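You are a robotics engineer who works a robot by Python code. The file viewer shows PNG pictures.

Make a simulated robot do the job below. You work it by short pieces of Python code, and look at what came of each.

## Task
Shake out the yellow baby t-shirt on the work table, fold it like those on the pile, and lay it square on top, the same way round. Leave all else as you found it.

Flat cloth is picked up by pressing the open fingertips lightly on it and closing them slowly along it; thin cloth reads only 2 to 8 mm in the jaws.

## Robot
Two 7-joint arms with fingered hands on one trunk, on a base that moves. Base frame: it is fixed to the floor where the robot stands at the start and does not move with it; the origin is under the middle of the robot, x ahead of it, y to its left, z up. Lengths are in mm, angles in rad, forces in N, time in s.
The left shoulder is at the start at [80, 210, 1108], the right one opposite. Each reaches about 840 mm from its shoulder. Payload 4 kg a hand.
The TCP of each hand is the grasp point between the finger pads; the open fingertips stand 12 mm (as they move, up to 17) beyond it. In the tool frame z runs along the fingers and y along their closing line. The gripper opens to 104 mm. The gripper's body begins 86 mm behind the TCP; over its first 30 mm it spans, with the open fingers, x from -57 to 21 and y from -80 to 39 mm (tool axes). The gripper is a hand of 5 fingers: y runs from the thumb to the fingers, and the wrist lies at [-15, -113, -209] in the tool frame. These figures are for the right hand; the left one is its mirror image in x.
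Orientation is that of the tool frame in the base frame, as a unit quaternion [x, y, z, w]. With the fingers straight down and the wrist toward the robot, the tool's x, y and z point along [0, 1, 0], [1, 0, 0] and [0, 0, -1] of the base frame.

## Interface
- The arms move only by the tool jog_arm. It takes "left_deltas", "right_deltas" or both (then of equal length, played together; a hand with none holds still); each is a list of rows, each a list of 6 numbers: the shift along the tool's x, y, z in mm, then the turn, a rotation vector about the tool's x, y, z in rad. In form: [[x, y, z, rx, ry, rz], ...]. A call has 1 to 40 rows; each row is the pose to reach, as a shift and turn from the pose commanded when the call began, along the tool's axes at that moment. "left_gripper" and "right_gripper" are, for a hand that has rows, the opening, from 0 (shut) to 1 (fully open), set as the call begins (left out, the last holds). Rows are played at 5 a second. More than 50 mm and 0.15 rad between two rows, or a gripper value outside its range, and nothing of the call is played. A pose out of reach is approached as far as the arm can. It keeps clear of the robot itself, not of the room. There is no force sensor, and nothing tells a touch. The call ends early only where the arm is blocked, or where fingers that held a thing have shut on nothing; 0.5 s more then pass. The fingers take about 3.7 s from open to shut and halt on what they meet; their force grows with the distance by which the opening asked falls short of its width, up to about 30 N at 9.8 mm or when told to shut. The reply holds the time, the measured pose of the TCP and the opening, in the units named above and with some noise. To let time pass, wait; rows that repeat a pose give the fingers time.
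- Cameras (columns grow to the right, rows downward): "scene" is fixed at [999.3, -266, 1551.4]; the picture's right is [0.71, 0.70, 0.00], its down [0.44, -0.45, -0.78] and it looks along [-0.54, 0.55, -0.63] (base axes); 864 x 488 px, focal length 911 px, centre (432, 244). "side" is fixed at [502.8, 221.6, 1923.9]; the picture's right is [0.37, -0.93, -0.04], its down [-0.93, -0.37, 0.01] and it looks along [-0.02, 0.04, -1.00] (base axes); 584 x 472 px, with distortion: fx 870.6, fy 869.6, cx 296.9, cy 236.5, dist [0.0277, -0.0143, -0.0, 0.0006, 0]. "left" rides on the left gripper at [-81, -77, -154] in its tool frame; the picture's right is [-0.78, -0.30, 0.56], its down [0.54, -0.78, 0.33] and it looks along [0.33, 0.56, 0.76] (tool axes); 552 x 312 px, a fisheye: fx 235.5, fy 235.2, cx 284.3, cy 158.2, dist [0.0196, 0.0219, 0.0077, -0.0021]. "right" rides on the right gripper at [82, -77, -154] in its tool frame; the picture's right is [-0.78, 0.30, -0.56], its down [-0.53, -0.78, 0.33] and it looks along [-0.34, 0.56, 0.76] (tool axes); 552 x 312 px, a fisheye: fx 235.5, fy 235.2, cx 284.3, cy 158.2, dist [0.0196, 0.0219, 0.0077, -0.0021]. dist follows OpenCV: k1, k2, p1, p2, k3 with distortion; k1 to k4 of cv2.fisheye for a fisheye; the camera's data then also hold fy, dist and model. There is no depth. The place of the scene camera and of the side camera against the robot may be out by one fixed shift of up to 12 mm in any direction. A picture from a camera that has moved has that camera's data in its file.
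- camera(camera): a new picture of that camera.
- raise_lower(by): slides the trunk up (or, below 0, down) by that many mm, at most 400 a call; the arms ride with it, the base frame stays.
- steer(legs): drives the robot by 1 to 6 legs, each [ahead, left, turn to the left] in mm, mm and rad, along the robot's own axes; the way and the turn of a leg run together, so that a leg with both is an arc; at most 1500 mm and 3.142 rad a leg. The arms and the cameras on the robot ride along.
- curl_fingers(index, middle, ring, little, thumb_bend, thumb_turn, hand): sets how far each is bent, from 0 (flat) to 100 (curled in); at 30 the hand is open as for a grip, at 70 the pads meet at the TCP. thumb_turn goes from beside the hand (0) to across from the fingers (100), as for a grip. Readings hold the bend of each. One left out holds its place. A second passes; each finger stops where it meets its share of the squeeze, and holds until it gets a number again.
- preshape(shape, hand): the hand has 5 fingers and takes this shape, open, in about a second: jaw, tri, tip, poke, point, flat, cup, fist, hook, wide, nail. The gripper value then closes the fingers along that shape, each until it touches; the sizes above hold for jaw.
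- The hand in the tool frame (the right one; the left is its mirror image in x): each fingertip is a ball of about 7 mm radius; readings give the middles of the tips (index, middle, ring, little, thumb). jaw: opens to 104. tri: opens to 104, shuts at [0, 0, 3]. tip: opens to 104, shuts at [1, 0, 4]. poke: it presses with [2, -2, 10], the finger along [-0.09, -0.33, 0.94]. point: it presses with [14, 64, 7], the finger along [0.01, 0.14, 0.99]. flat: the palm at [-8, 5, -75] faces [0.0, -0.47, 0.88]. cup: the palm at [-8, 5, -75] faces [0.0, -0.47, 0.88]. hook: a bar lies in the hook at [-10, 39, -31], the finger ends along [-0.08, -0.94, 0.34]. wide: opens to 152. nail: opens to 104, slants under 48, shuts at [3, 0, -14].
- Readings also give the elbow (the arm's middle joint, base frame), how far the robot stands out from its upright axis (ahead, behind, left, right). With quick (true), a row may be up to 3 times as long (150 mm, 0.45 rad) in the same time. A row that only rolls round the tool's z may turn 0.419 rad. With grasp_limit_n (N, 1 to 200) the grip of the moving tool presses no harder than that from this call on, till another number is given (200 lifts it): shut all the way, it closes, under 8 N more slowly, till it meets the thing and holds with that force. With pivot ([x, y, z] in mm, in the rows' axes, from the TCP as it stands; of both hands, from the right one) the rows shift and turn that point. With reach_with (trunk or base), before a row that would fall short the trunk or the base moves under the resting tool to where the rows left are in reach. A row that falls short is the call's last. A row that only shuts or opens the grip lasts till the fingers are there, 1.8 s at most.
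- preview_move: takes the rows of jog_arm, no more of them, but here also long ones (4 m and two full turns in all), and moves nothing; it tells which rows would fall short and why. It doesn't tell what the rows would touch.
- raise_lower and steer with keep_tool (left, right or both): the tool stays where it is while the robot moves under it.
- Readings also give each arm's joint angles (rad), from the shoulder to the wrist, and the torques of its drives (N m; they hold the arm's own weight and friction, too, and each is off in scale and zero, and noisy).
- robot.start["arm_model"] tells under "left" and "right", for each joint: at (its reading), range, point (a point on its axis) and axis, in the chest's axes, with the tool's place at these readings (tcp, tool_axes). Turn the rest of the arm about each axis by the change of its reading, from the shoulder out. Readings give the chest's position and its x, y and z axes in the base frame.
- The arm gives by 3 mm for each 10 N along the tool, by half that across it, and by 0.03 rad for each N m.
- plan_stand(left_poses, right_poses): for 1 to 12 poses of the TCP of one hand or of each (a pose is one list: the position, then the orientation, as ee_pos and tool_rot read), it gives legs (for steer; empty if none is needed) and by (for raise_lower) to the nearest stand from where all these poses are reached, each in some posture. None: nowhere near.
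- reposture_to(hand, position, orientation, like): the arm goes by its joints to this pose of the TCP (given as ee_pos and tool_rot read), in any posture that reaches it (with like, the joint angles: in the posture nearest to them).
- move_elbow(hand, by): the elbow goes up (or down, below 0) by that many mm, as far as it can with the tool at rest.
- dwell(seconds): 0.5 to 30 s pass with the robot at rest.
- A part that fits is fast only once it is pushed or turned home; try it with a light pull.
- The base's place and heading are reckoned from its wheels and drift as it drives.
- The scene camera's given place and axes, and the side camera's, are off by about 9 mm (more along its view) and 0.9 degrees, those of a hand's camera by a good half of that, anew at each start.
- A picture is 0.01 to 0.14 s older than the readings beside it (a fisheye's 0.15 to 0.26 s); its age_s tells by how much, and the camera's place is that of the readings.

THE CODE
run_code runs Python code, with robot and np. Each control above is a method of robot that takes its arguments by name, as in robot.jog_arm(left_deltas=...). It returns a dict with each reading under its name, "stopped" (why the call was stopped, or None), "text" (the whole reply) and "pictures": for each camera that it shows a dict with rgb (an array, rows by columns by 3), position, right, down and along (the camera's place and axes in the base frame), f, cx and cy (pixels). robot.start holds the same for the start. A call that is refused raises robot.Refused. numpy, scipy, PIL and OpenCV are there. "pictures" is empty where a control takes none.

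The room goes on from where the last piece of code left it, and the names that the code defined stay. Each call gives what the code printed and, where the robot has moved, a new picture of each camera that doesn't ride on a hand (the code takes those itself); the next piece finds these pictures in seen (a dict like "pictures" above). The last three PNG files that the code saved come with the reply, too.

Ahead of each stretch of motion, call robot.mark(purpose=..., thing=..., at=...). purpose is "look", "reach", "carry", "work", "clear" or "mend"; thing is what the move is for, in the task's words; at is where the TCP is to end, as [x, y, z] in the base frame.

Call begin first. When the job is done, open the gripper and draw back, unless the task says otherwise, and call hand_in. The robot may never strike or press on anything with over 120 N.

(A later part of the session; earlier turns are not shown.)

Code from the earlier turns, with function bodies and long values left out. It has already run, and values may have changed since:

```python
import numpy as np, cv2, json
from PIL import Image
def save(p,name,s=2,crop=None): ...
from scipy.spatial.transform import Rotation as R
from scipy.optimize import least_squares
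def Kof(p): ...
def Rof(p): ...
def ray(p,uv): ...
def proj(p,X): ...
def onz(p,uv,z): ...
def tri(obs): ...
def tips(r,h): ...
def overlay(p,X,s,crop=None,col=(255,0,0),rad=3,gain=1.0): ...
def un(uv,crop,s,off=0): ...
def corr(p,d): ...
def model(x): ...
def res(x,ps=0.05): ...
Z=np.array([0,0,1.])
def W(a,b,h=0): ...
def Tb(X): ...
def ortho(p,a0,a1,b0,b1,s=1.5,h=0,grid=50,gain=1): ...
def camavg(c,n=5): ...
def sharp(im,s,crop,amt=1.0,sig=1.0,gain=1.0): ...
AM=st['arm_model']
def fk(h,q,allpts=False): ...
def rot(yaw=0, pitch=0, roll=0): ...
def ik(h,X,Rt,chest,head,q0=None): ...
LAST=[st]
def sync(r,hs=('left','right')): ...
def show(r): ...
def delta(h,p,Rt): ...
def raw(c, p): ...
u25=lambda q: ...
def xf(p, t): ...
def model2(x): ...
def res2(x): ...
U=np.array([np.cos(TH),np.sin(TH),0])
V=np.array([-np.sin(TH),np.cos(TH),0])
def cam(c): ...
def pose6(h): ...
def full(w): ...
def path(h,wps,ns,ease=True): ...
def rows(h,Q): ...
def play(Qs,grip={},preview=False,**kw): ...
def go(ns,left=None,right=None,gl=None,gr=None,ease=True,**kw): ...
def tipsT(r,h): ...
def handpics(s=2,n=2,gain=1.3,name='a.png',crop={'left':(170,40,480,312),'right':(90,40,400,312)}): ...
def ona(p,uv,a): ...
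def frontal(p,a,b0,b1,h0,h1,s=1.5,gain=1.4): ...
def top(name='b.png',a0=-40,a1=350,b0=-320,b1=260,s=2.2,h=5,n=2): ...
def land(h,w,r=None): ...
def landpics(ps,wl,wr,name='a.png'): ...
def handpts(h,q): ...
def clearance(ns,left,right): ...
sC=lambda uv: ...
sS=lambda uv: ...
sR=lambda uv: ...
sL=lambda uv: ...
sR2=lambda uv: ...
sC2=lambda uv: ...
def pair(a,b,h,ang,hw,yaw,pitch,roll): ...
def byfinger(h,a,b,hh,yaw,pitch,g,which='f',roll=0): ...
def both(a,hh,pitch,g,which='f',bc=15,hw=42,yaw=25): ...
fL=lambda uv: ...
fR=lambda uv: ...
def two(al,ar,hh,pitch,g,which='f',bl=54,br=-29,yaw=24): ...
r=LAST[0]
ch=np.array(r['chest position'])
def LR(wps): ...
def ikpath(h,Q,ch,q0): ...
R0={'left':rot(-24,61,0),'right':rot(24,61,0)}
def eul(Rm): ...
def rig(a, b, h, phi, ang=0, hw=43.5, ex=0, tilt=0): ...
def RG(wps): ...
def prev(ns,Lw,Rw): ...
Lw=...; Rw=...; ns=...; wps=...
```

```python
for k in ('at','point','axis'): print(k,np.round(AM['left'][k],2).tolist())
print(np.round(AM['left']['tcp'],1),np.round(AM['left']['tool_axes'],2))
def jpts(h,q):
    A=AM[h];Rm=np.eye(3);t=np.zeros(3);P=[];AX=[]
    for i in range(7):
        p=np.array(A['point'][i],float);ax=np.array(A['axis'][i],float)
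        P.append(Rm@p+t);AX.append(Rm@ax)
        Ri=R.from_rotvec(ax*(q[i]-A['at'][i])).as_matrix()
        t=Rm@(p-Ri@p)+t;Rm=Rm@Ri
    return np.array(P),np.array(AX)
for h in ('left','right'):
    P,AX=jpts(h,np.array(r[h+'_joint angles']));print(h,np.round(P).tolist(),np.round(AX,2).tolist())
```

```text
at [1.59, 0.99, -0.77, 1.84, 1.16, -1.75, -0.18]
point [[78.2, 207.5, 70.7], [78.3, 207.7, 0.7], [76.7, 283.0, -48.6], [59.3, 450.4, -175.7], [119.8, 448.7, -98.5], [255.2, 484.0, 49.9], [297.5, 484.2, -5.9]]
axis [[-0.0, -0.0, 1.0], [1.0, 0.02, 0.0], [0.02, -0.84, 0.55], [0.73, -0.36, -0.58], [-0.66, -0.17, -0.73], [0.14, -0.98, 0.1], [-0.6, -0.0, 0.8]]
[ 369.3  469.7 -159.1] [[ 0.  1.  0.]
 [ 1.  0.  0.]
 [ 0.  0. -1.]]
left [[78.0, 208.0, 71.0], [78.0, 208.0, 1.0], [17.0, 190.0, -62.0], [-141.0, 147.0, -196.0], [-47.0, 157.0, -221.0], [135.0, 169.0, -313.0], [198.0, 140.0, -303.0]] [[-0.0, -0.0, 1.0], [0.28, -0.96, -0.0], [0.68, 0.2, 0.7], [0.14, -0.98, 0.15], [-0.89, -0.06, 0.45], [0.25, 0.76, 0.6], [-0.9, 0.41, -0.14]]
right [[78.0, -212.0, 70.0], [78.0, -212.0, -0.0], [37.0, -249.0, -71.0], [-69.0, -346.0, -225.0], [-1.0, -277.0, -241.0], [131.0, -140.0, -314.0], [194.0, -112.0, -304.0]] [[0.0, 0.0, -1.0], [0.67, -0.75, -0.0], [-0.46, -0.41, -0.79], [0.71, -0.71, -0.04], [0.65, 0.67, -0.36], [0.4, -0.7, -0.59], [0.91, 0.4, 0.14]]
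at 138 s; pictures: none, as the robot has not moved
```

```python
import time,re,itertools
tail=[(40,-219,195,58),(30,-219,172,60),(105,-219,140,72),(152,-219,65,80)]
def test(wps,ns):
    Lw,Rw=RG(wps);o=prev(ns,Lw,Rw)
    s=''
    for l in o:
        m=re.search(r'(left|right) hand would fall short: row (\d+).*?\((row.*)',l)
        s+=(m.group(1)+' '+m.group(3)[:60]+' | ') if m else l[:80]
    return s
def prev(ns,Lw,Rw):
    args={h+'_deltas':rows(h,path(h,w,ns)) for h,w in(('left',Lw),('right',Rw))}
    t=robot.preview_move(**args)['text']
    return [l for l in t.split('\n') if 'fingertips' not in l]
t0=time.time()
for w2,w3 in [((0,12.5,60,45),(20,12,150,65)),((-10,12.5,70,55),(0,12,150,70)),((60,12.5,100,5),(130,12,160,10)),((70,12.5,100,0),(150,12,170,25)),((20,12.5,110,10),(40,12,190,20)),((20,60,100,30),(60,80,170,55)),((20,-30,100,30),(40,-80,185,50)),((-10,12.5,100,30),(-10,12,180,55))]:
    wps=[(-9,12.5,28,2),w2,w3]+tail
    print(w2,w3,test(wps,[2,7,7,9,3,6,6]),round(time.time()-t0))
```

```text
(0, 12.5, 60, 45) (20, 12, 150, 65) left row 9: joint 1, 5 at its end (1 is at the shoulder); short b |  0
(-10, 12.5, 70, 55) (0, 12, 150, 70) left row 8: joint 1, 5 at its end (1 is at the shoulder); short b |  1
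(60, 12.5, 100, 5) (130, 12, 160, 10) left row 17: joint 1, 5 at its end (1 is at the shoulder); short  |  1
(70, 12.5, 100, 0) (150, 12, 170, 25) every row is in reach 2
(20, 12.5, 110, 10) (40, 12, 190, 20) left row 15: the arm would meet the robot's body; short by 5.0 mm | right row 18: the arm would meet the robot's body; short by 23.0 m |  3
(20, 60, 100, 30) (60, 80, 170, 55) left row 10: joint 2, 5 at its end (1 is at the shoulder); short  |  3
(20, -30, 100, 30) (40, -80, 185, 50) left row 10: joint 1, 5 at its end (1 is at the shoulder); short  |  3
(-10, 12.5, 100, 30) (-10, 12, 180, 55) left row 10: the arm would meet the robot's body; short by 7.0 mm | right row 11: the arm would meet the robot's body; short by 10.0 m |  5
at 138 s; pictures: scene, side
```

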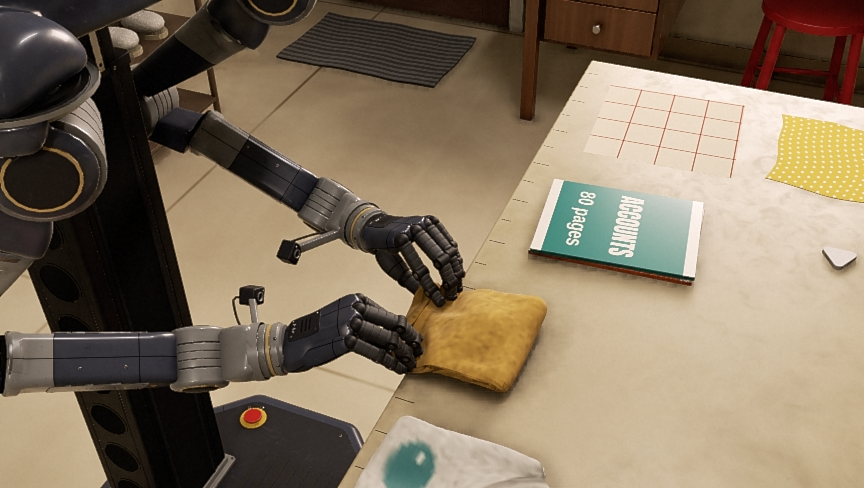

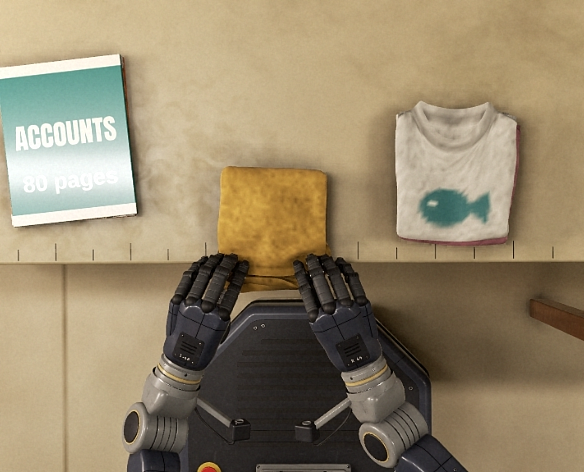

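```python
rng=np.random.default_rng(1);res=[];t0=time.time()
for i in range(70):
    w2=(rng.uniform(40,90),rng.uniform(-20,30),rng.uniform(95,120),rng.uniform(0,20))
    w3=(rng.uniform(110,190),rng.uniform(-70,30),rng.uniform(165,200),rng.uniform(max(w2[3],10),55))
    wps=[(-9,12.5,28,1),w2,w3]+tail
    s=test(wps,[2,7,7,9,3,6,6]);res.append((w2,w3,s))
    if time.time()-t0>50: break
for w2,w3,s in sorted(res,key=lambda x:('every' not in x[2],x[1][0])): print(np.round(w2),np.round(w3),s[:45])
```

```text
[ 47.  16. 102.   3.] [114. -53. 172.  34.] every row is in reach
[74. 15. 99.  0.] [115.  26. 188.  53.] every row is in reach
[ 88.  16. 109.   6.] [123.  27. 183.  15.] every row is in reach
[57. 18. 97.  3.] [132. -15. 185.  32.] every row is in reach
[ 85.   1. 102.   0.] [133.   8. 166.  17.] every row is in reach
[ 77.  13. 110.   1.] [144.  -1. 170.  27.] every row is in reach
[ 69.  22. 113.   7.] [146. -33. 169.  19.] every row is in reach
[64. 24. 98.  8.] [153. -26. 186.  32.] every row is in reach
[ 85.   1. 110.   0.] [164.  22. 194.  50.] every row is in reach
[ 90.  16. 117.   1.] [165. -26. 180.  42.] every row is in reach
[ 87.  28. 111.   6.] [167. -48. 176.  34.] every row is in reach
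[68. 26. 95.  3.] [168. -31. 175.  53.] every row is in reach
[ 59.  29. 105.   6.] [175. -23. 175.  23.] every row is in reach
[ 72.  23. 110.   5.] [177. -19. 183.  44.] every row is in reach
[ 57.  24. 105.   2.] [184.  -8. 169.  15.] every row is in reach
[ 63. -15. 111.  12.] [113.  11. 193.  51.] left row 11: joint 1, 5 at its end (1 is at t
[ 71.  19. 110.  18.] [113. -17. 181.  21.] left row 12: joint 1, 5 at its end (1 is at t
[ 70.  26. 112.  10.] [116. -21. 172.  16.] left row 15: joint 1, 5 at its end (1 is at t
[83. -9. 99. 18.] [123.   6. 176.  32.] left row 11: joint 1, 5 at its end (1 is at t
[ 42. -11. 112.  11.] [123.  25. 170.  34.] left row 13: joint 1, 5 at its end (1 is at t
[ 77. -14. 115.  17.] [124.  -7. 172.  26.] left row 12: joint 1, 5 at its end (1 is at t
[55. 22. 98. 15.] [125. -31. 173.  49.] left row 12: joint 1, 5 at its end (1 is at t
[ 47.  21. 112.  16.] [125.  10. 172.  19.] left row 14: joint 1, 5 at its end (1 is at t
[ 62.  12. 105.  14.] [126. -35. 184.  31.] left row 12: joint 1, 5 at its end (1 is at t
[ 56.   7. 104.  18.] [127. -14. 192.  52.] left row 11: joint 1, 5 at its end (1 is at t
[ 65.   6. 107.  11.] [127.   8. 175.  51.] left row 12: joint 1, 5 at its end (1 is at t
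[ 76.   9. 115.  10.] [128. -61. 197.  44.] left row 12: joint 1, 5 at its end (1 is at t
[ 50.   4. 105.  12.] [130. -60. 182.  40.] left row 12: joint 1, 5 at its end (1 is at t
[46. -2. 97. 12.] [131. -44. 175.  16.] left row 14: joint 1, 5 at its end (1 is at t
[ 83.  23. 117.   9.] [132. -69. 188.  42.] left row 12: joint 1, 5 at its end (1 is at t
[66. 28. 99. 19.] [135. -28. 194.  34.] left row 11: joint 1, 5 at its end (1 is at t
[ 67. -19. 114.  11.] [136.   9. 176.  31.] left row 12: joint 1, 5 at its end (1 is at t
[ 49.  21. 103.  13.] [138. -49. 171.  16.] left row 14: joint 1, 5 at its end (1 is at t
[ 46.  28. 112.  17.] [139.  24. 193.  54.] left row 11: joint 1, 5 at its end (1 is at t
[ 44.  -4. 101.  15.] [139. -61. 178.  28.] left row 12: joint 1, 5 at its end (1 is at t
[ 51. -13. 120.   0.] [139. -64. 187.  12.] left row 15: joint 1, 5 at its end (1 is at t
[58. 18. 96.  9.] [140. -22. 169.  20.] left row 14: joint 1, 5 at its end (1 is at t
[ 53.  18. 112.   3.] [140. -28. 188.  31.] left row 13: joint 1, 5 at its end (1 is at t
[66. -5. 99. 10.] [140.  -8. 182.  12.] left row 14: joint 1, 5 at its end (1 is at t
[ 59.  -4. 112.   4.] [142. -69. 174.  29.] left row 13: joint 1, 5 at its end (1 is at t
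[ 84. -13. 115.  14.] [144. -67. 171.  45.] left row 11: joint 1, 5 at its end (1 is at t
[ 41. -16. 100.   8.] [147.  18. 176.  11.] left row 15: joint 1, 5 at its end (1 is at t
[ 60.  29. 111.  14.] [152. -39. 179.  53.] left row 11: joint 1, 5 at its end (1 is at t
[ 65.  19. 102.  15.] [152. -55. 199.  31.] left row 12: joint 1, 5 at its end (1 is at t
[ 55.   6. 102.   8.] [153. -54. 175.  29.] left row 13: joint 1, 5 at its end (1 is at t
[79. -7. 97. 19.] [153.   7. 184.  41.] left row 11: joint 1, 5 at its end (1 is at t
[ 60.  -2. 119.   3.] [159. -66. 168.  19.] left row 14: joint 1, 5 at its end (1 is at t
[ 50.  29. 114.   7.] [161. -32. 178.  33.] left row 23: the arm would meet the other arm
[ 71.  -7. 105.  19.] [162. -12. 167.  21.] left row 12: joint 1, 5 at its end (1 is at t
[ 45.  12. 105.  15.] [162. -27. 195.  40.] left row 12: joint 1, 5 at its end (1 is at t
[ 63.  28. 119.  16.] [164.  15. 198.  17.] left row 12: joint 1, 5 at its end (1 is at t
[ 53.  16. 119.  15.] [167.   2. 193.  26.] left row 12: joint 1, 5 at its end (1 is at t
[ 47.   8. 109.   3.] [167. -14. 180.  51.] left row 12: joint 1, 5 at its end (1 is at t
[ 61.  14. 103.  12.] [168. -57. 176.  53.] left row 11: joint 1, 5 at its end (1 is at t
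[ 41.   5. 119.   6.] [170. -26. 172.  51.] left row 12: joint 1, 5 at its end (1 is at t
[ 47.   0. 100.   5.] [170. -42. 182.  54.] left row 12: joint 1, 5 at its end (1 is at t
[ 81. -17.  97.  19.] [170. -36. 170.  33.] left row 11: joint 1, 5 at its end (1 is at t
[ 82.  -6. 100.  13.] [174.  26. 170.  33.] left row 12: joint 1, 5 at its end (1 is at t
[ 43. -16. 102.  12.] [174. -43. 175.  47.] left row 12: joint 1, 5 at its end (1 is at t
[ 73.  -8. 114.   4.] [177. -64. 194.  17.] left row 13: joint 1, 5 at its end (1 is at t
[ 61.   9. 119.   9.] [177. -64. 178.  35.] left row 12: joint 1, 5 at its end (1 is at t
[ 41.  -5. 120.   5.] [178.  -9. 193.  38.] left row 12: joint 1, 5 at its end (1 is at t
[ 68.  -1. 115.  12.] [179.   3. 186.  24.] left row 12: joint 1, 5 at its end (1 is at t
[ 64.  20. 111.  11.] [180. -50. 169.  28.] left row 12: joint 1, 5 at its end (1 is at t
[ 76.  -4. 112.  11.] [181.   3. 179.  32.] left row 12: joint 1, 5 at its end (1 is at t
[ 71.  20. 117.  18.] [182. -60. 178.  35.] left row 11: joint 1, 5 at its end (1 is at t
[ 82. -17. 116.  16.] [184.  -4. 171.  33.] left row 11: joint 1, 5 at its end (1 is at t
[88. 30. 96. 17.] [185.  20. 190.  43.] left row 11: joint 1, 5 at its end (1 is at t
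[ 54.  -4. 103.  12.] [188.   7. 193.  45.] left row 12: joint 1, 5 at its end (1 is at t
[ 81.  -3. 109.   4.] [190. -46. 174.  13.] left row 13: joint 1, 5 at its end (1 is at t
at 138 s; pictures: scene, side
```

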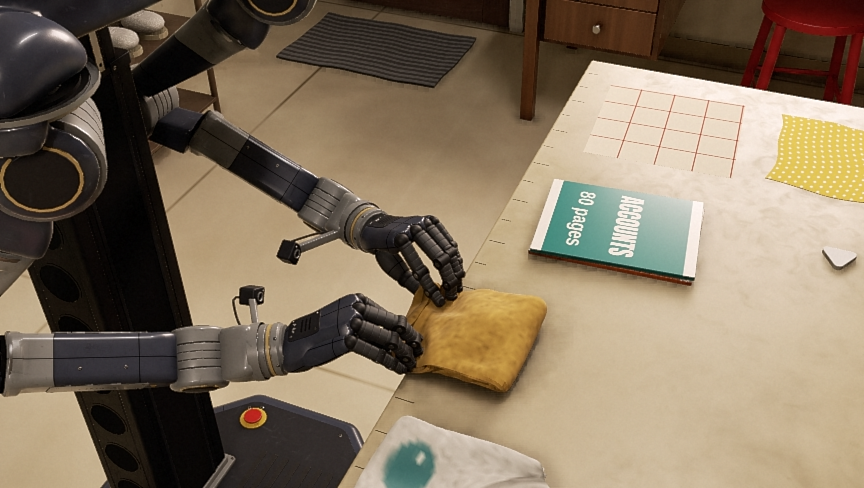

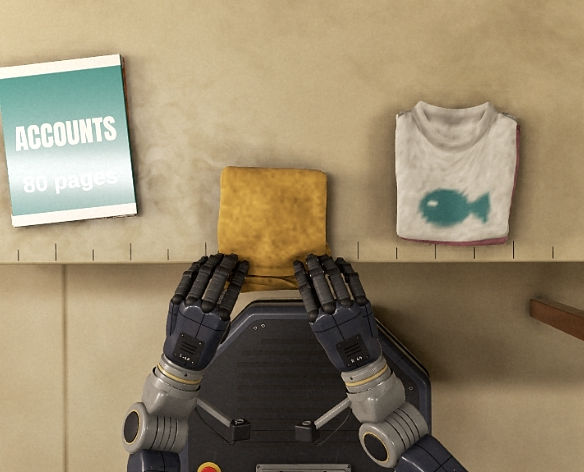

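```python
robot.mark(purpose="carry",thing="folded yellow baby t-shirt",at=W(152,-219,65).round().tolist())
Lw,Rw=RG([(-9,12.5,28,0),(14,16,55,0)])
r=go([3,3],left=Lw,right=Rw)
print(r['left_fingertips'],r['right_fingertips'])
ps=handpics(2,crop={'left':(200,0,530,312),'right':(40,0,370,312)})
Image.fromarray(sharp(camavg('scene',2),3,(230,140,600,440))).save('c.png')
```

```text
t 140.8 stopped None chest [108.8, 139.9, 1108.8]
left [14.67 59.59 53.52] ypr [-23.95  60.79  -0.12] gap 0.0 elbow [-490.15  164.96  121.82] q [0.21, -0.75, -0.22, 2.02, 2.17, -0.6, -2.35]
right [ 12.92 -27.42  55.32] ypr [24.27 60.82 -0.42] gap 0.0 elbow [-426.22 -330.29   96.82] q [-0.64, -0.63, -0.06, 2.0, 0.68, 0.44, -0.72]
[[-4.2, 2.8, 4.5], [11.6, 4.0, 5.0], [28.1, -0.7, -0.5], [42.7, 1.3, -12.4], [0.8, -14.8, 2.8]] [[7.2, 7.3, 5.0], [-10.8, 7.7, 5.4], [-27.7, -0.4, 1.2], [-42.8, 0.3, -12.1], [-0.1, -9.0, 3.2]]
at 141 s; pictures: scene, side, a.png, c.png
```

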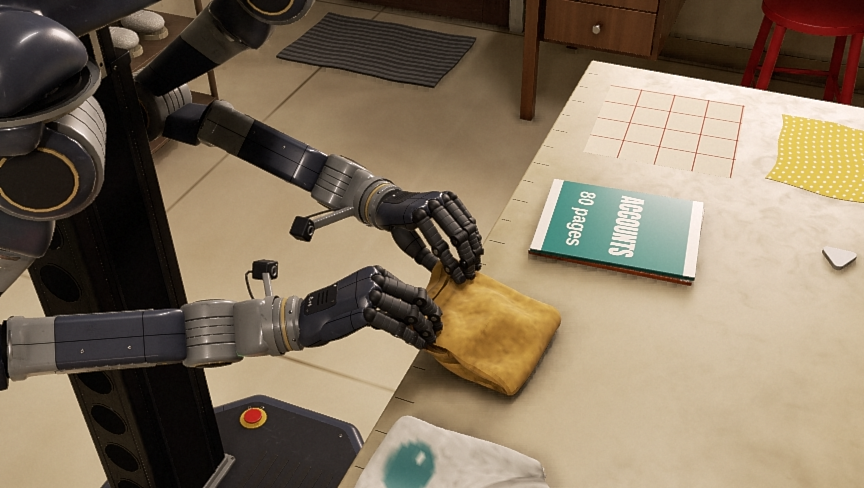

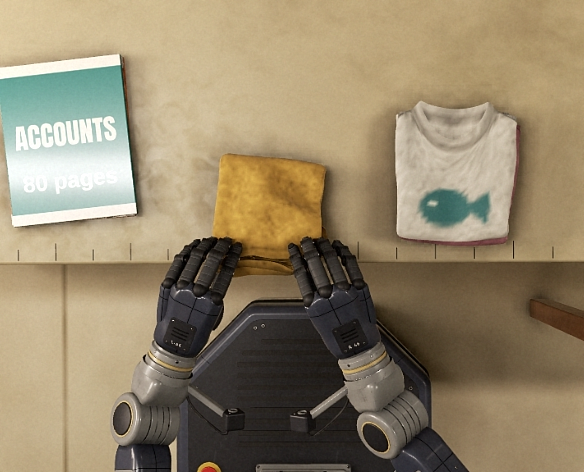

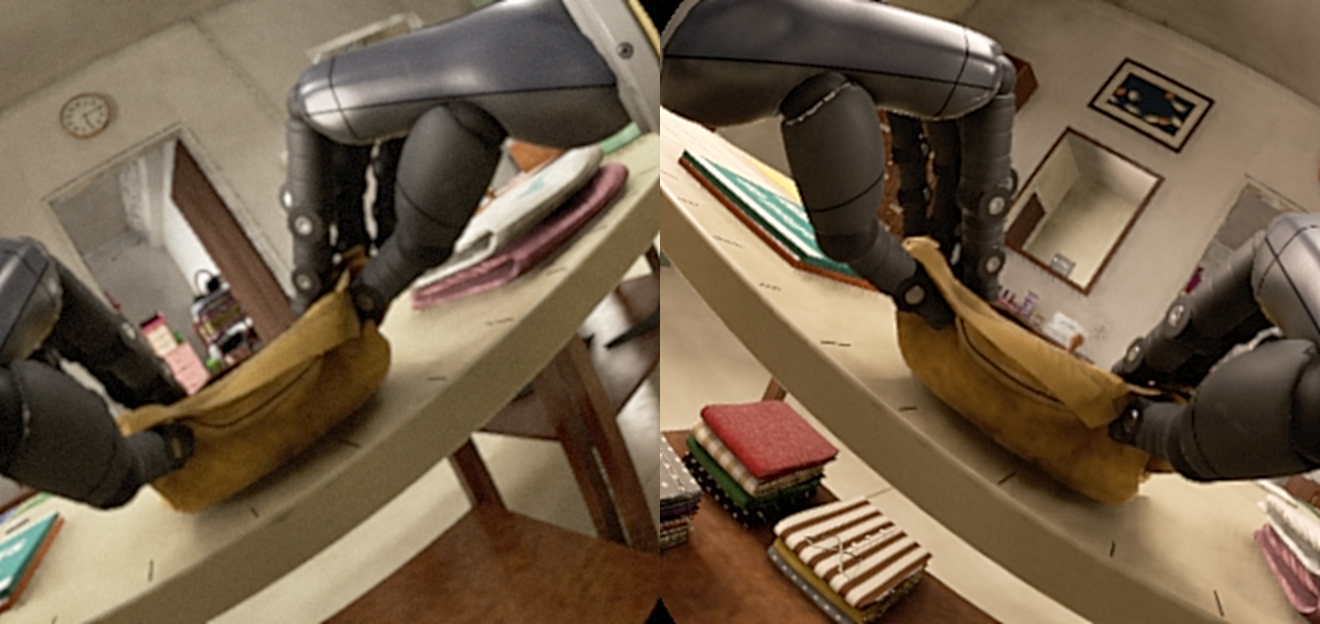

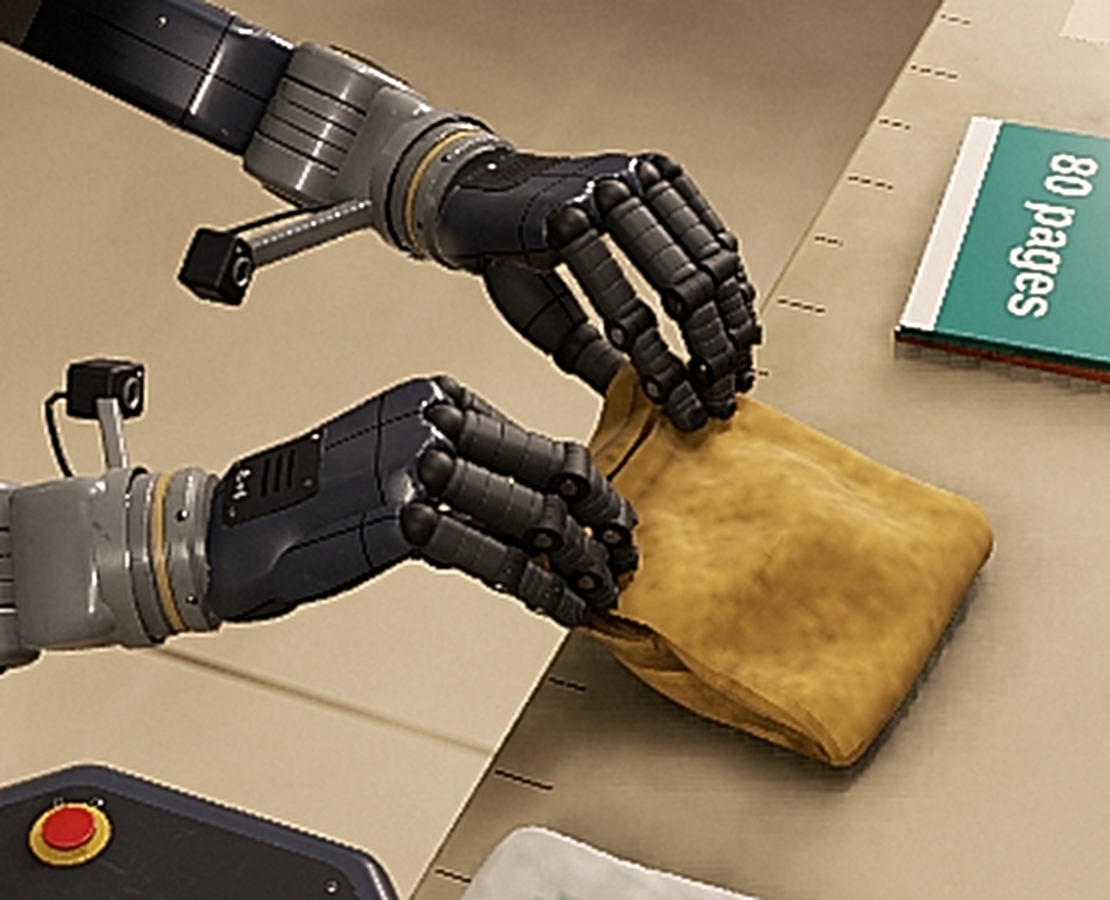

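```python
tail=[(40,-219,195,58),(30,-219,172,60),(105,-219,140,72),(152,-219,65,80)]
ok=[]
for w2,w3 in [((75,22,110,0),(115,10,185,30)),((70,22,110,2),(110,10,185,35)),((80,20,110,2),(120,5,185,35)),((75,17,112,3),(115,5,188,30)),((65,22,112,0),(105,5,188,30)),((85,22,110,0),(125,10,185,30))]:
    s=test([w2,w3]+tail,[5,7,9,3,6,6]);s2=test([w2,w3],[5,8]);print(w2,w3,s,s2);ok.append('every' in s and 'every' in s2)
print(ok)
```

```text
(75, 22, 110, 0) (115, 10, 185, 30) every row is in reach every row is in reach
(70, 22, 110, 2) (110, 10, 185, 35) every row is in reach every row is in reach
(80, 20, 110, 2) (120, 5, 185, 35) every row is in reach every row is in reach
(75, 17, 112, 3) (115, 5, 188, 30) every row is in reach every row is in reach
(65, 22, 112, 0) (105, 5, 188, 30) every row is in reach every row is in reach
(85, 22, 110, 0) (125, 10, 185, 30) every row is in reach every row is in reach
[True, True, True, True, True, True]
at 141 s; pictures: scene, side
```

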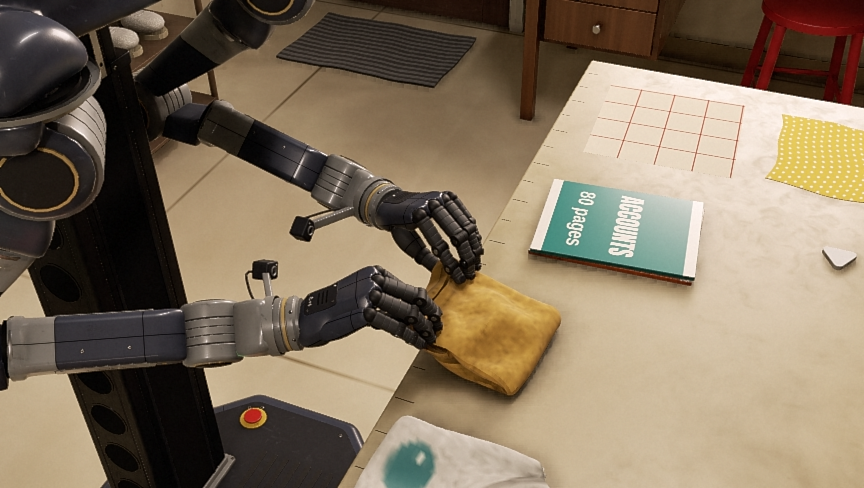

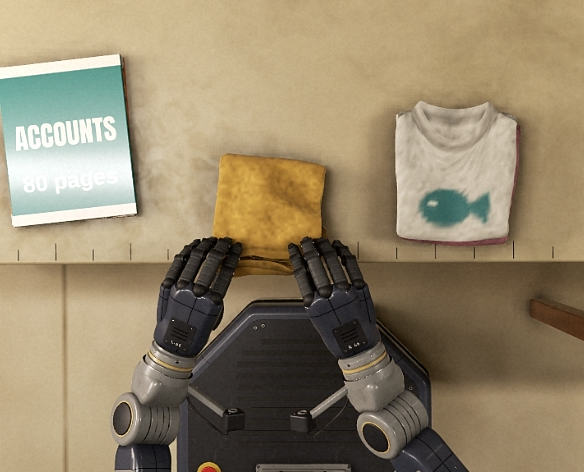

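```python
Lw,Rw=RG([(75,22,112,0),(112,8,187,32)])
r=go([5,8],left=Lw,right=Rw)
print(r['left_fingertips'],r['right_fingertips'])
ps=handpics(2,crop={'left':(200,0,530,312),'right':(40,0,370,312)})
Image.fromarray(sharp(camavg('scene',2),3,(330,40,700,400))).save('c.png')
for t in ([(75,-110,198,50),(40,-219,195,58),(30,-219,172,60),(105,-219,140,72),(152,-219,65,80)],):
    print(test(t,[7,6,3,6,6]))
```

```text
t 144.7 stopped None chest [110.5, 140.6, 1108.2]
left [113.66  51.93 186.02] ypr [-13.56  30.44 -14.62] gap 0.0 elbow [-198.52  220.68   36.82] q [0.09, 0.32, -0.33, 2.28, 0.26, -1.37, 0.2]
right [111.49 -34.49 186.72] ypr [13.46 30.14 14.24] gap 0.0 elbow [-159.68 -303.48   63.82] q [0.56, 0.54, -1.0, 2.27, 0.23, -1.33, 0.57]
[[-4.2, 2.8, 4.5], [11.0, 3.2, 4.5], [28.1, -0.7, -0.5], [42.7, 1.3, -12.4], [0.8, -14.8, 2.8]] [[7.2, 6.9, 5.3], [-10.8, 7.7, 5.4], [-27.7, -0.4, 1.2], [-42.8, 0.3, -12.1], [1.2, -9.8, 4.3]]
every row is in reach
at 145 s; pictures: scene, side, a.png, c.png
```

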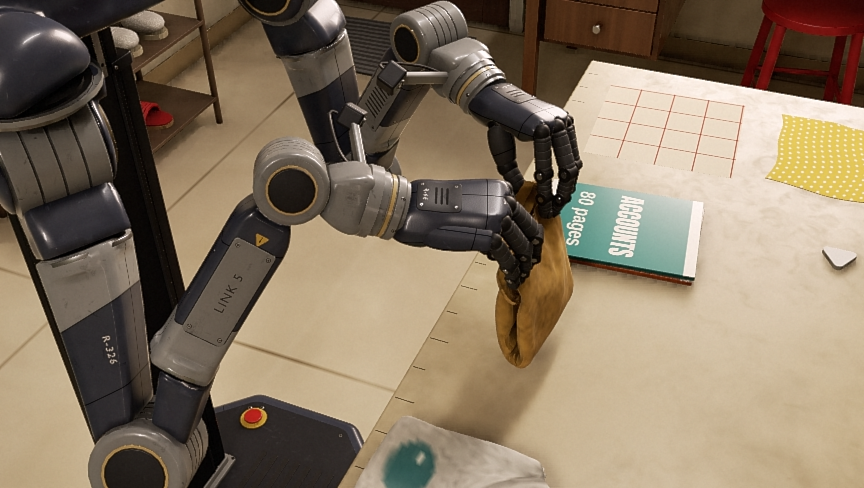

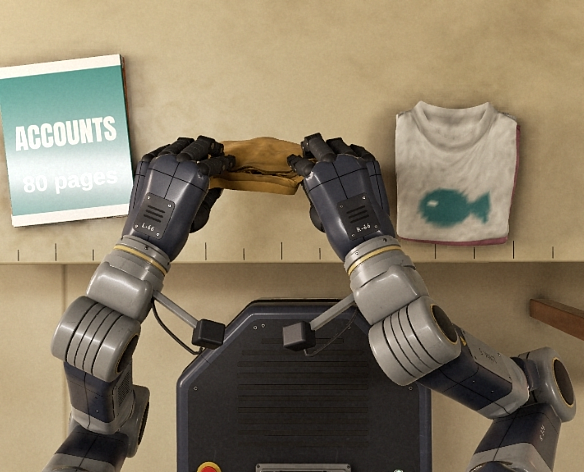

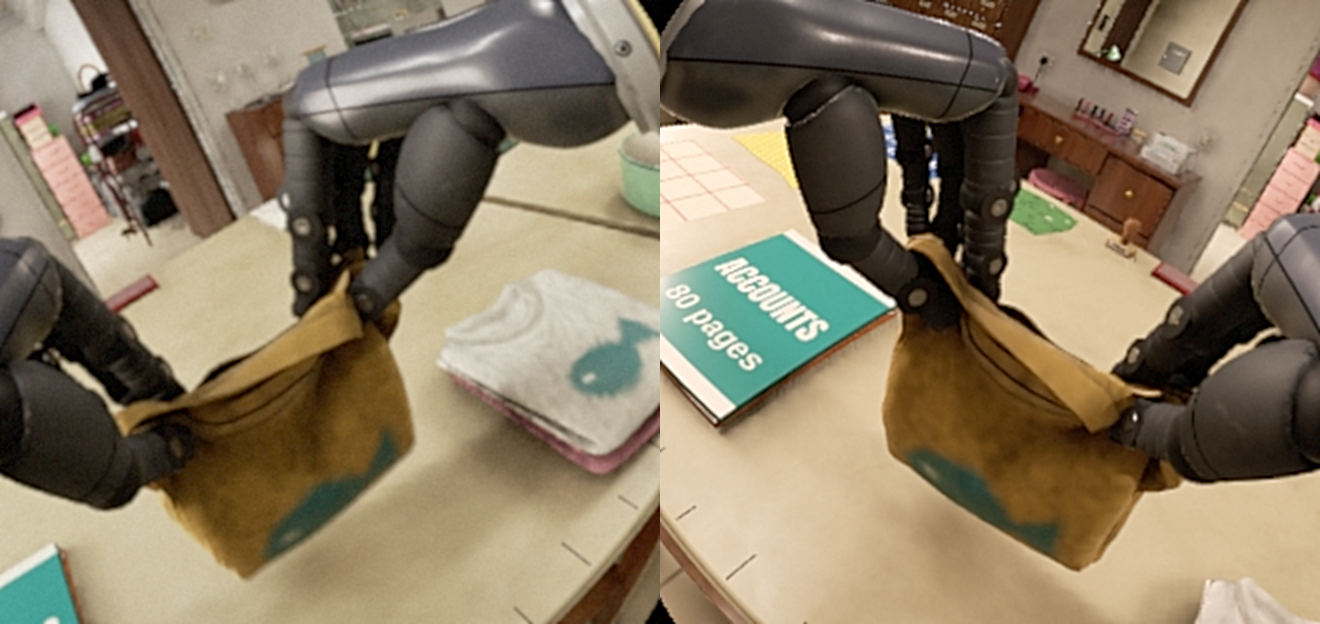

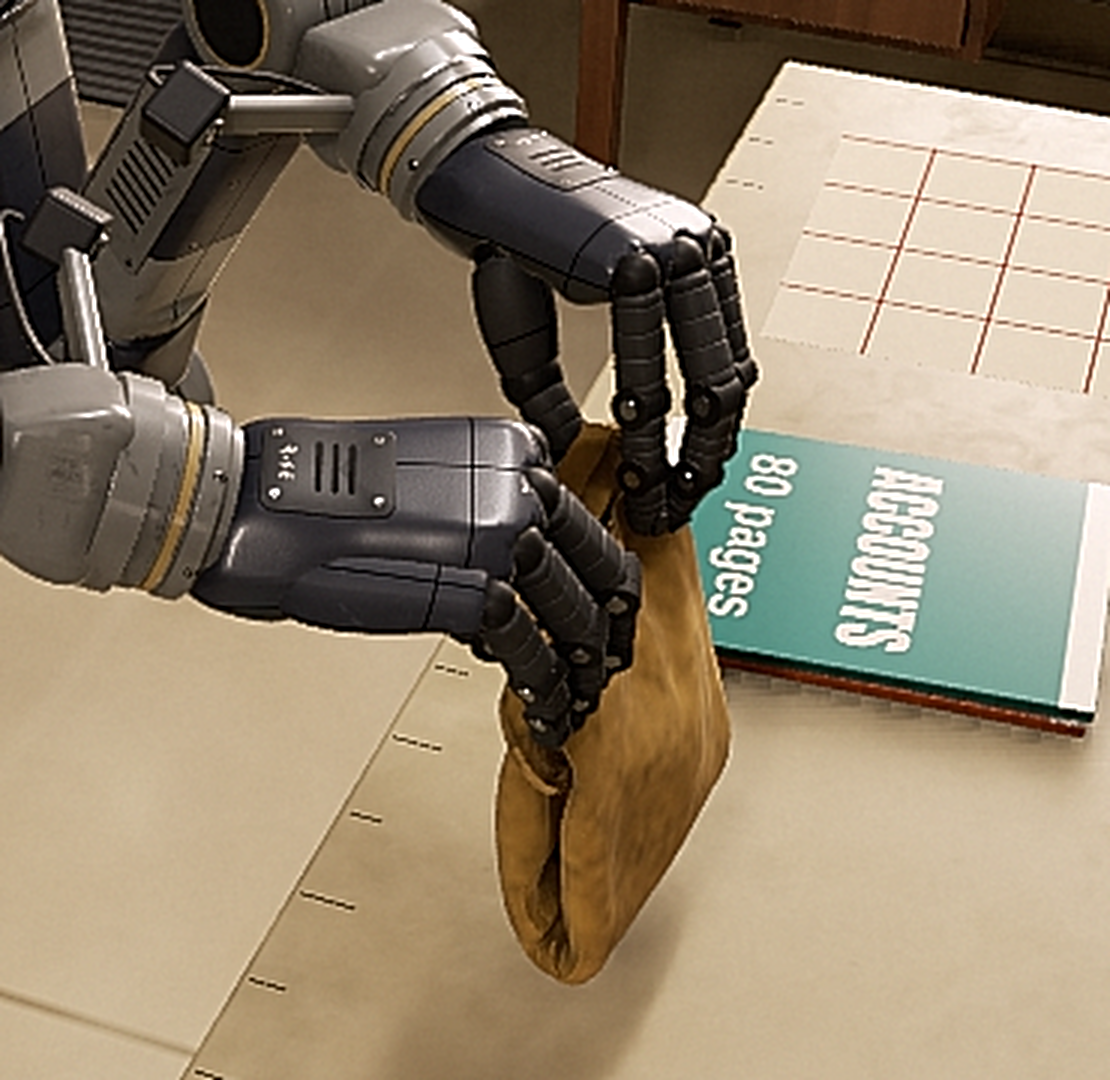

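```python
sc=camavg('scene',2)
for nm,obs in (('L',[(ps['left'],(323.5,288)),(ps['right'],(155,222)),(sc,(572.5,292))]),('R',[(ps['left'],(407,221)),(ps['right'],(251.5,284.5)),(sc,(521.5,367.5))])):
    X,e=tri(obs);print(nm,Tb(X),e)
ch=np.array(r['chest position']);Rc=R.from_rotvec([0,0,.371])
wps=[(75,-110,198,50),(40,-219,195,58),(30,-219,172,60),(105,-219,140,72),(152,-219,65,80)];ns=[7,6,3,6,6]
Lw,Rw=RG(wps)
def ikloc(h,X,Rt,chest,q0):
    x=Rc.inv().apply(X-chest);Rm=(Rc.inv()*Rt).as_matrix();lo,hi=np.array(AM[h]['range']).T
    def f(qq):
        p,M=fk(h,qq);return np.r_[p-x,300*R.from_matrix(M@Rm.T).as_rotvec(),3*(qq-q0)]
    return least_squares(f,np.clip(q0,lo+.01,hi-.01),bounds=(lo,hi)).x
for h,w in (('left',Lw),('right',Rw)):
    q=np.array(r[h+'_joint angles'])
    for i,Q in enumerate(path(h,w,ns)):
        q=ikloc(h,W(*Q[:3]),rot(*Q[3:]),ch,q)
        if i%3==0: P=fk(h,q,True)[2];print(h,i,np.round(q,2),'elbow',np.round(Tb(ch+Rc.apply(P[3]))),'wrist',np.round(Tb(ch+Rc.apply(P[5]))))
```

```text
L [133.94  80.87  37.82] [16.3, 6.6, 17.4]
R [125.9  -60.74  54.32] [6.5, 2.0, 7.2]
left 0 [ 0.07  0.35 -0.34  2.27  0.23 -1.42  0.25] elbow [-188.  218.   40.] wrist [-66. 153. 307.]
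left 3 [-0.1   0.54 -0.39  2.2   0.14 -1.65  0.48] elbow [-134.  199.   62.] wrist [-62. 103. 337.]
left 6 [-0.28  0.71 -0.42  2.08  0.11 -1.81  0.69] elbow [-98. 163.  88.] wrist [-59.  44. 361.]
left 9 [-0.46  0.81 -0.45  1.91  0.06 -1.84  0.86] elbow [-85. 122. 109.] wrist [-64. -24. 371.]
left 12 [-0.57  0.87 -0.46  1.8   0.05 -1.85  0.95] elbow [-85.  95. 121.] wrist [-70. -65. 375.]
left 15 [-0.57  0.81 -0.47  1.82  0.05 -1.83  0.97] elbow [-97. 103. 108.] wrist [-74. -65. 356.]
left 18 [-0.53  0.83 -0.4   1.69  0.14 -1.78  0.93] elbow [-90. 106. 111.] wrist [-25. -65. 350.]
left 21 [-0.49  0.89 -0.32  1.48  0.25 -1.71  0.86] elbow [-76. 106. 124.] wrist [ 42. -65. 342.]
left 24 [-0.47  0.89 -0.29  1.3   0.31 -1.6   0.79] elbow [-74. 111. 124.] wrist [ 89. -65. 305.]
left 27 [-0.46  0.89 -0.27  1.17  0.34 -1.52  0.75] elbow [-73. 113. 124.] wrist [117. -65. 274.]
right 0 [ 0.58  0.55 -0.98  2.27  0.28 -1.35  0.56] elbow [-158. -309.   65.] wrist [ -66. -155.  307.]
right 3 [ 0.69  0.65 -0.83  2.29  0.6  -1.55  0.53] elbow [-149. -336.   81.] wrist [ -62. -205.  337.]
right 6 [ 0.83  0.73 -0.67  2.25  0.91 -1.72  0.47] elbow [-153. -362.   93.] wrist [ -59. -264.  361.]
right 9 [ 0.99  0.75 -0.54  2.18  1.13 -1.84  0.33] elbow [-176. -382.   96.] wrist [ -64. -332.  371.]
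right 12 [ 1.09  0.78 -0.48  2.11  1.24 -1.93  0.26] elbow [-189. -394.  100.] wrist [ -70. -373.  375.]
right 15 [ 1.12  0.69 -0.52  2.13  1.2  -1.95  0.21] elbow [-203. -380.   85.] wrist [ -74. -373.  356.]
right 18 [ 1.04  0.75 -0.57  1.98  1.14 -1.92  0.22] elbow [-185. -386.   95.] wrist [ -25. -373.  350.]
right 21 [ 0.93  0.84 -0.62  1.76  1.09 -1.87  0.23] elbow [-154. -392.  115.] wrist [  42. -373.  342.]
right 24 [ 0.87  0.84 -0.67  1.57  1.03 -1.8   0.17] elbow [-144. -386.  116.] wrist [  89. -373.  305.]
right 27 [ 0.83  0.84 -0.7   1.44  1.   -1.73  0.12] elbow [-138. -381.  115.] wrist [ 117. -373.  274.]
at 145 s; pictures: none, as the robot has not moved
```

```python
for nm,obs in (('L',[(ps['left'],(323.5,288)),(ps['right'],(155,222))]),('R',[(ps['left'],(407,221)),(ps['right'],(251.5,284.5))])):
    X,e=tri(obs);print(nm,Tb(X),e)
wps=[(80,-100,204,47),(42,-220,198,60)];ns=[7,8]
s=test(wps+[(38,-220,176,62),(105,-220,145,72),(152,-220,65,82)],ns+[3,6,6]);s2=test(wps,ns);print(s,s2)
if 'every' in s and 'every' in s2:
    Lw,Rw=RG(wps);r=go(ns,left=Lw,right=Rw)
    ps=handpics(2,crop={'left':(200,0,530,312),'right':(40,0,370,312)})
    sc=camavg('scene',2);Image.fromarray(sharp(sc,3,(200,150,600,488))).save('c.png')
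```

```text
L [96.96 63.95 80.82] [2.3, 2.3]
R [111.01 -57.67  70.72] [1.3, 1.3]
every row is in reach every row is in reach
t 149.5 stopped None chest [111.1, 139.3, 1108.6]
left [  42.63 -175.66  198.22] ypr [-11.45   3.18 -20.88] gap 0.0 elbow [-80.57  95.82 126.82] q [-0.56, 0.9, -0.45, 1.78, 0.09, -1.87, 0.96]
right [  41.69 -262.23  199.32] ypr [11.35  2.86 20.22] gap 0.0 elbow [-222.24 -443.33  140.82] q [1.3, 0.95, -0.76, 2.09, 1.4, -1.75, 0.35]
at 150 s; pictures: scene, side, a.png, c.png
```

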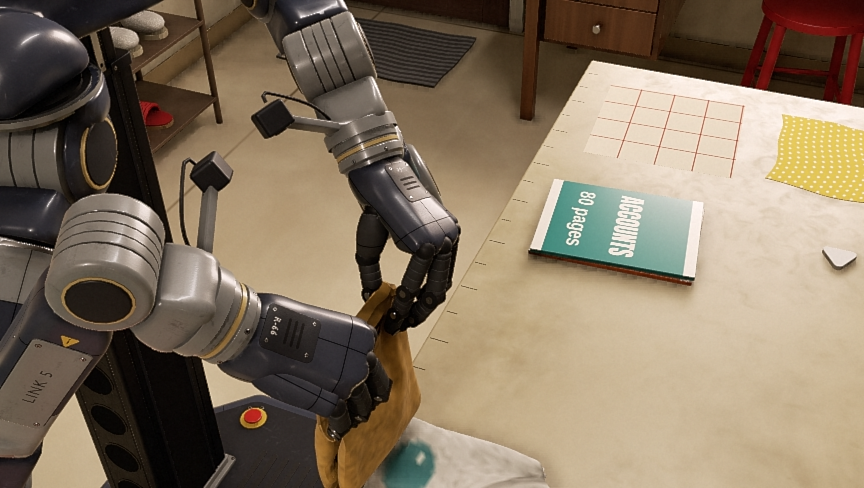

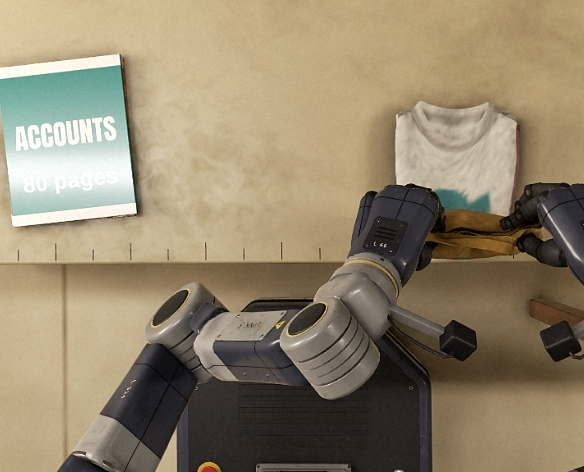

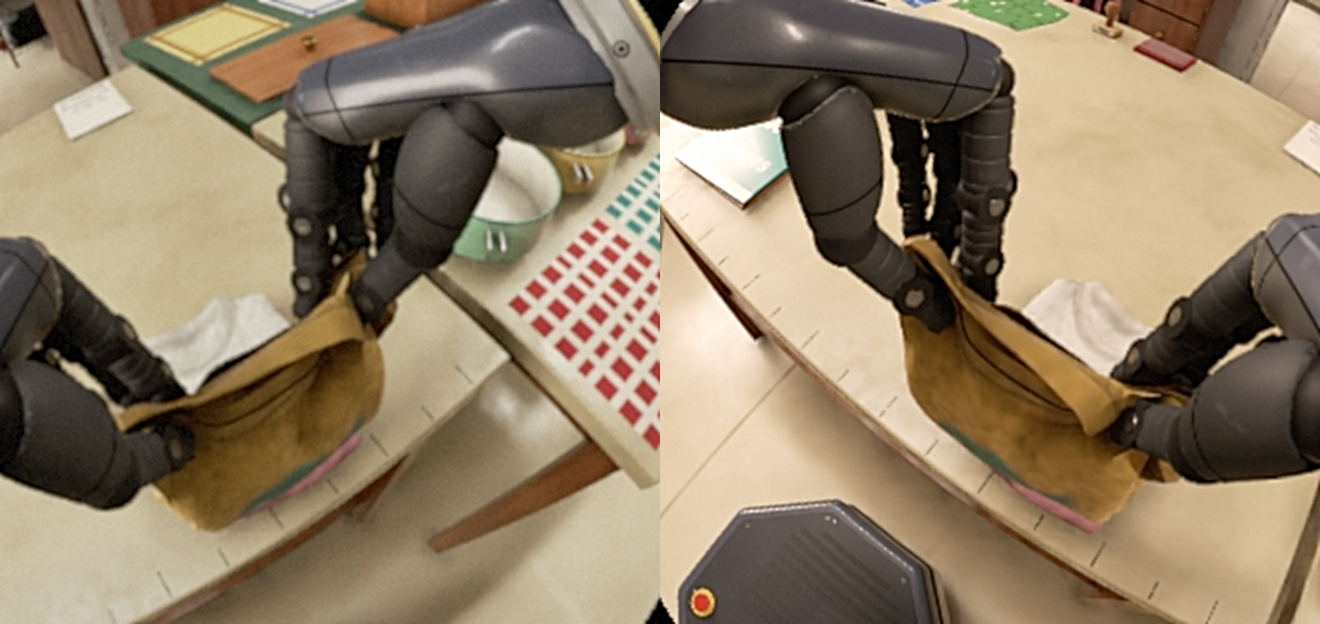

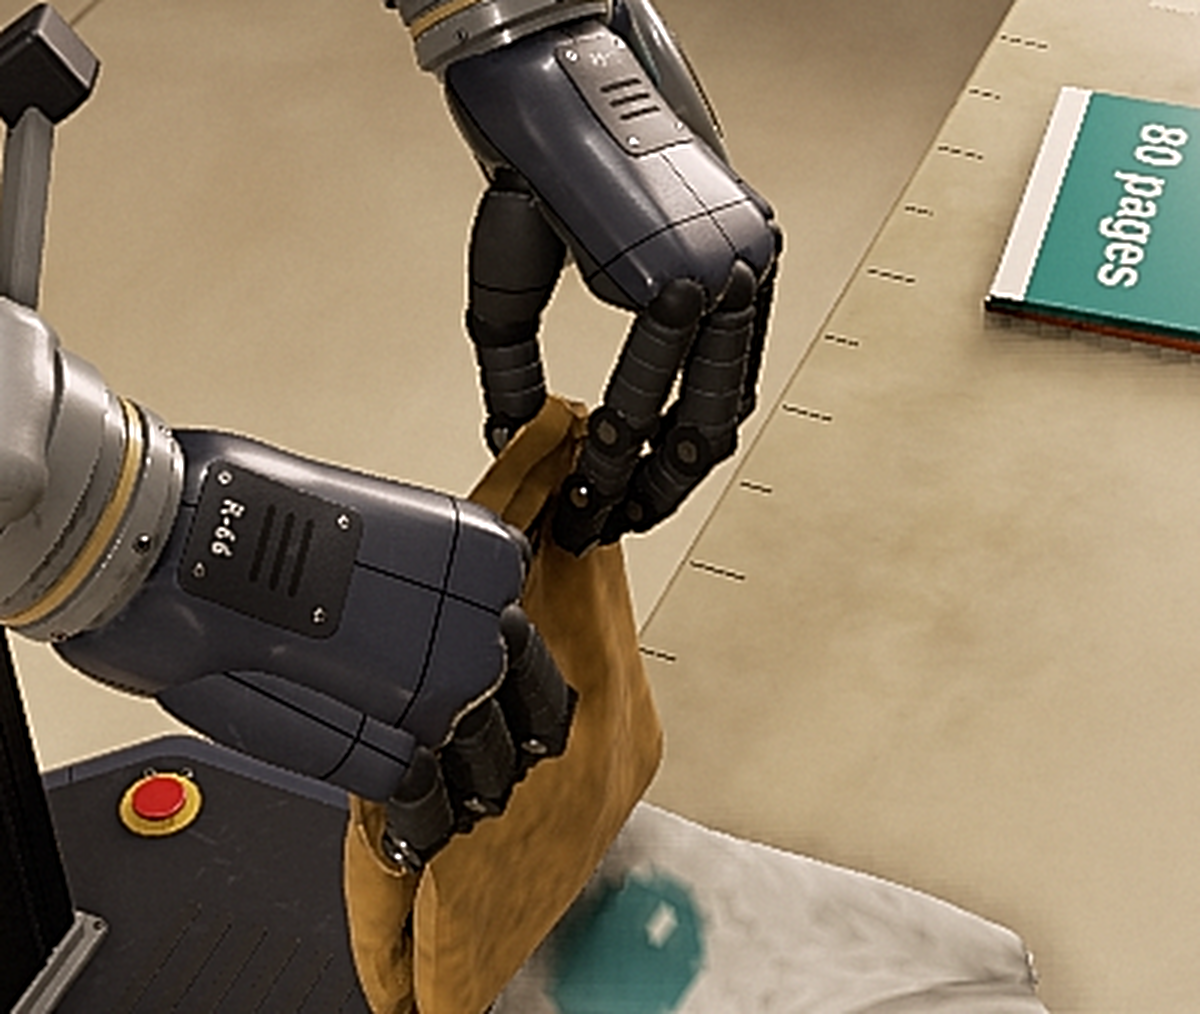

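```python
def onb(p,uv,b):
    d=ray(p,uv)[0];o=p['position'];t=(b-Tb(o)[1])/(d@V);return Tb(o+d*t)
def ona(p,uv,a):
    d=ray(p,uv)[0];o=p['position'];t=(a-Tb(o)[0])/(d@U);return Tb(o+d*t)
for b in (-146,-150,-154): print(b,onb(sc,(420.7,401.7),b),onb(sc,(418,411),b))
print(Tb(sc['position']))
# fold line from the silhouette in the scene picture
for uv in ((410,420),(395,443),(380,463),(365,485)):
    print(uv,[np.round(ona(sc,uv,a)).tolist() for a in (35,45,55)])
for nm,obs in (('L',[(ps['left'],(307,264)),(ps['right'],(165,195))]),('R',[(ps['left'],(387,208)),(ps['right'],(262,261))])):
    X,e=tri(obs);print(nm,Tb(X),e)
Image.fromarray(np.hstack([sharp(ps['left'],4,(260,130,420,290),.7,1.1,1.4),sharp(ps['right'],4,(150,130,310,290),.7,1.1,1.4)])).save('a.png')
p=top('b.png',a0=-60,a1=240,b0=-380,b1=-80,s=3,h=60)
```

```text
-146 [  54.32 -146.     63.25] [  51.05 -146.     47.64]
-150 [  56.13 -150.     68.28] [  52.88 -150.     52.78]
-154 [  57.93 -154.     73.31] [  54.71 -154.     57.92]
[ 305.62 -703.12  763.86]
(410, 420) [[35.0, -132.0, 11.0], [45.0, -153.0, 39.0], [55.0, -174.0, 66.0]]
(395, 443) [[35.0, -170.0, 17.0], [45.0, -190.0, 44.0], [55.0, -209.0, 72.0]]
(380, 463) [[35.0, -205.0, 26.0], [45.0, -223.0, 54.0], [55.0, -242.0, 81.0]]
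(365, 485) [[35.0, -238.0, 33.0], [45.0, -255.0, 60.0], [55.0, -272.0, 87.0]]
L [   4.08 -163.89  140.02] [2.0, 2.0]
R [  19.41 -283.86   76.22] [1.4, 1.4]
at 150 s; pictures: a.png, b.png
```

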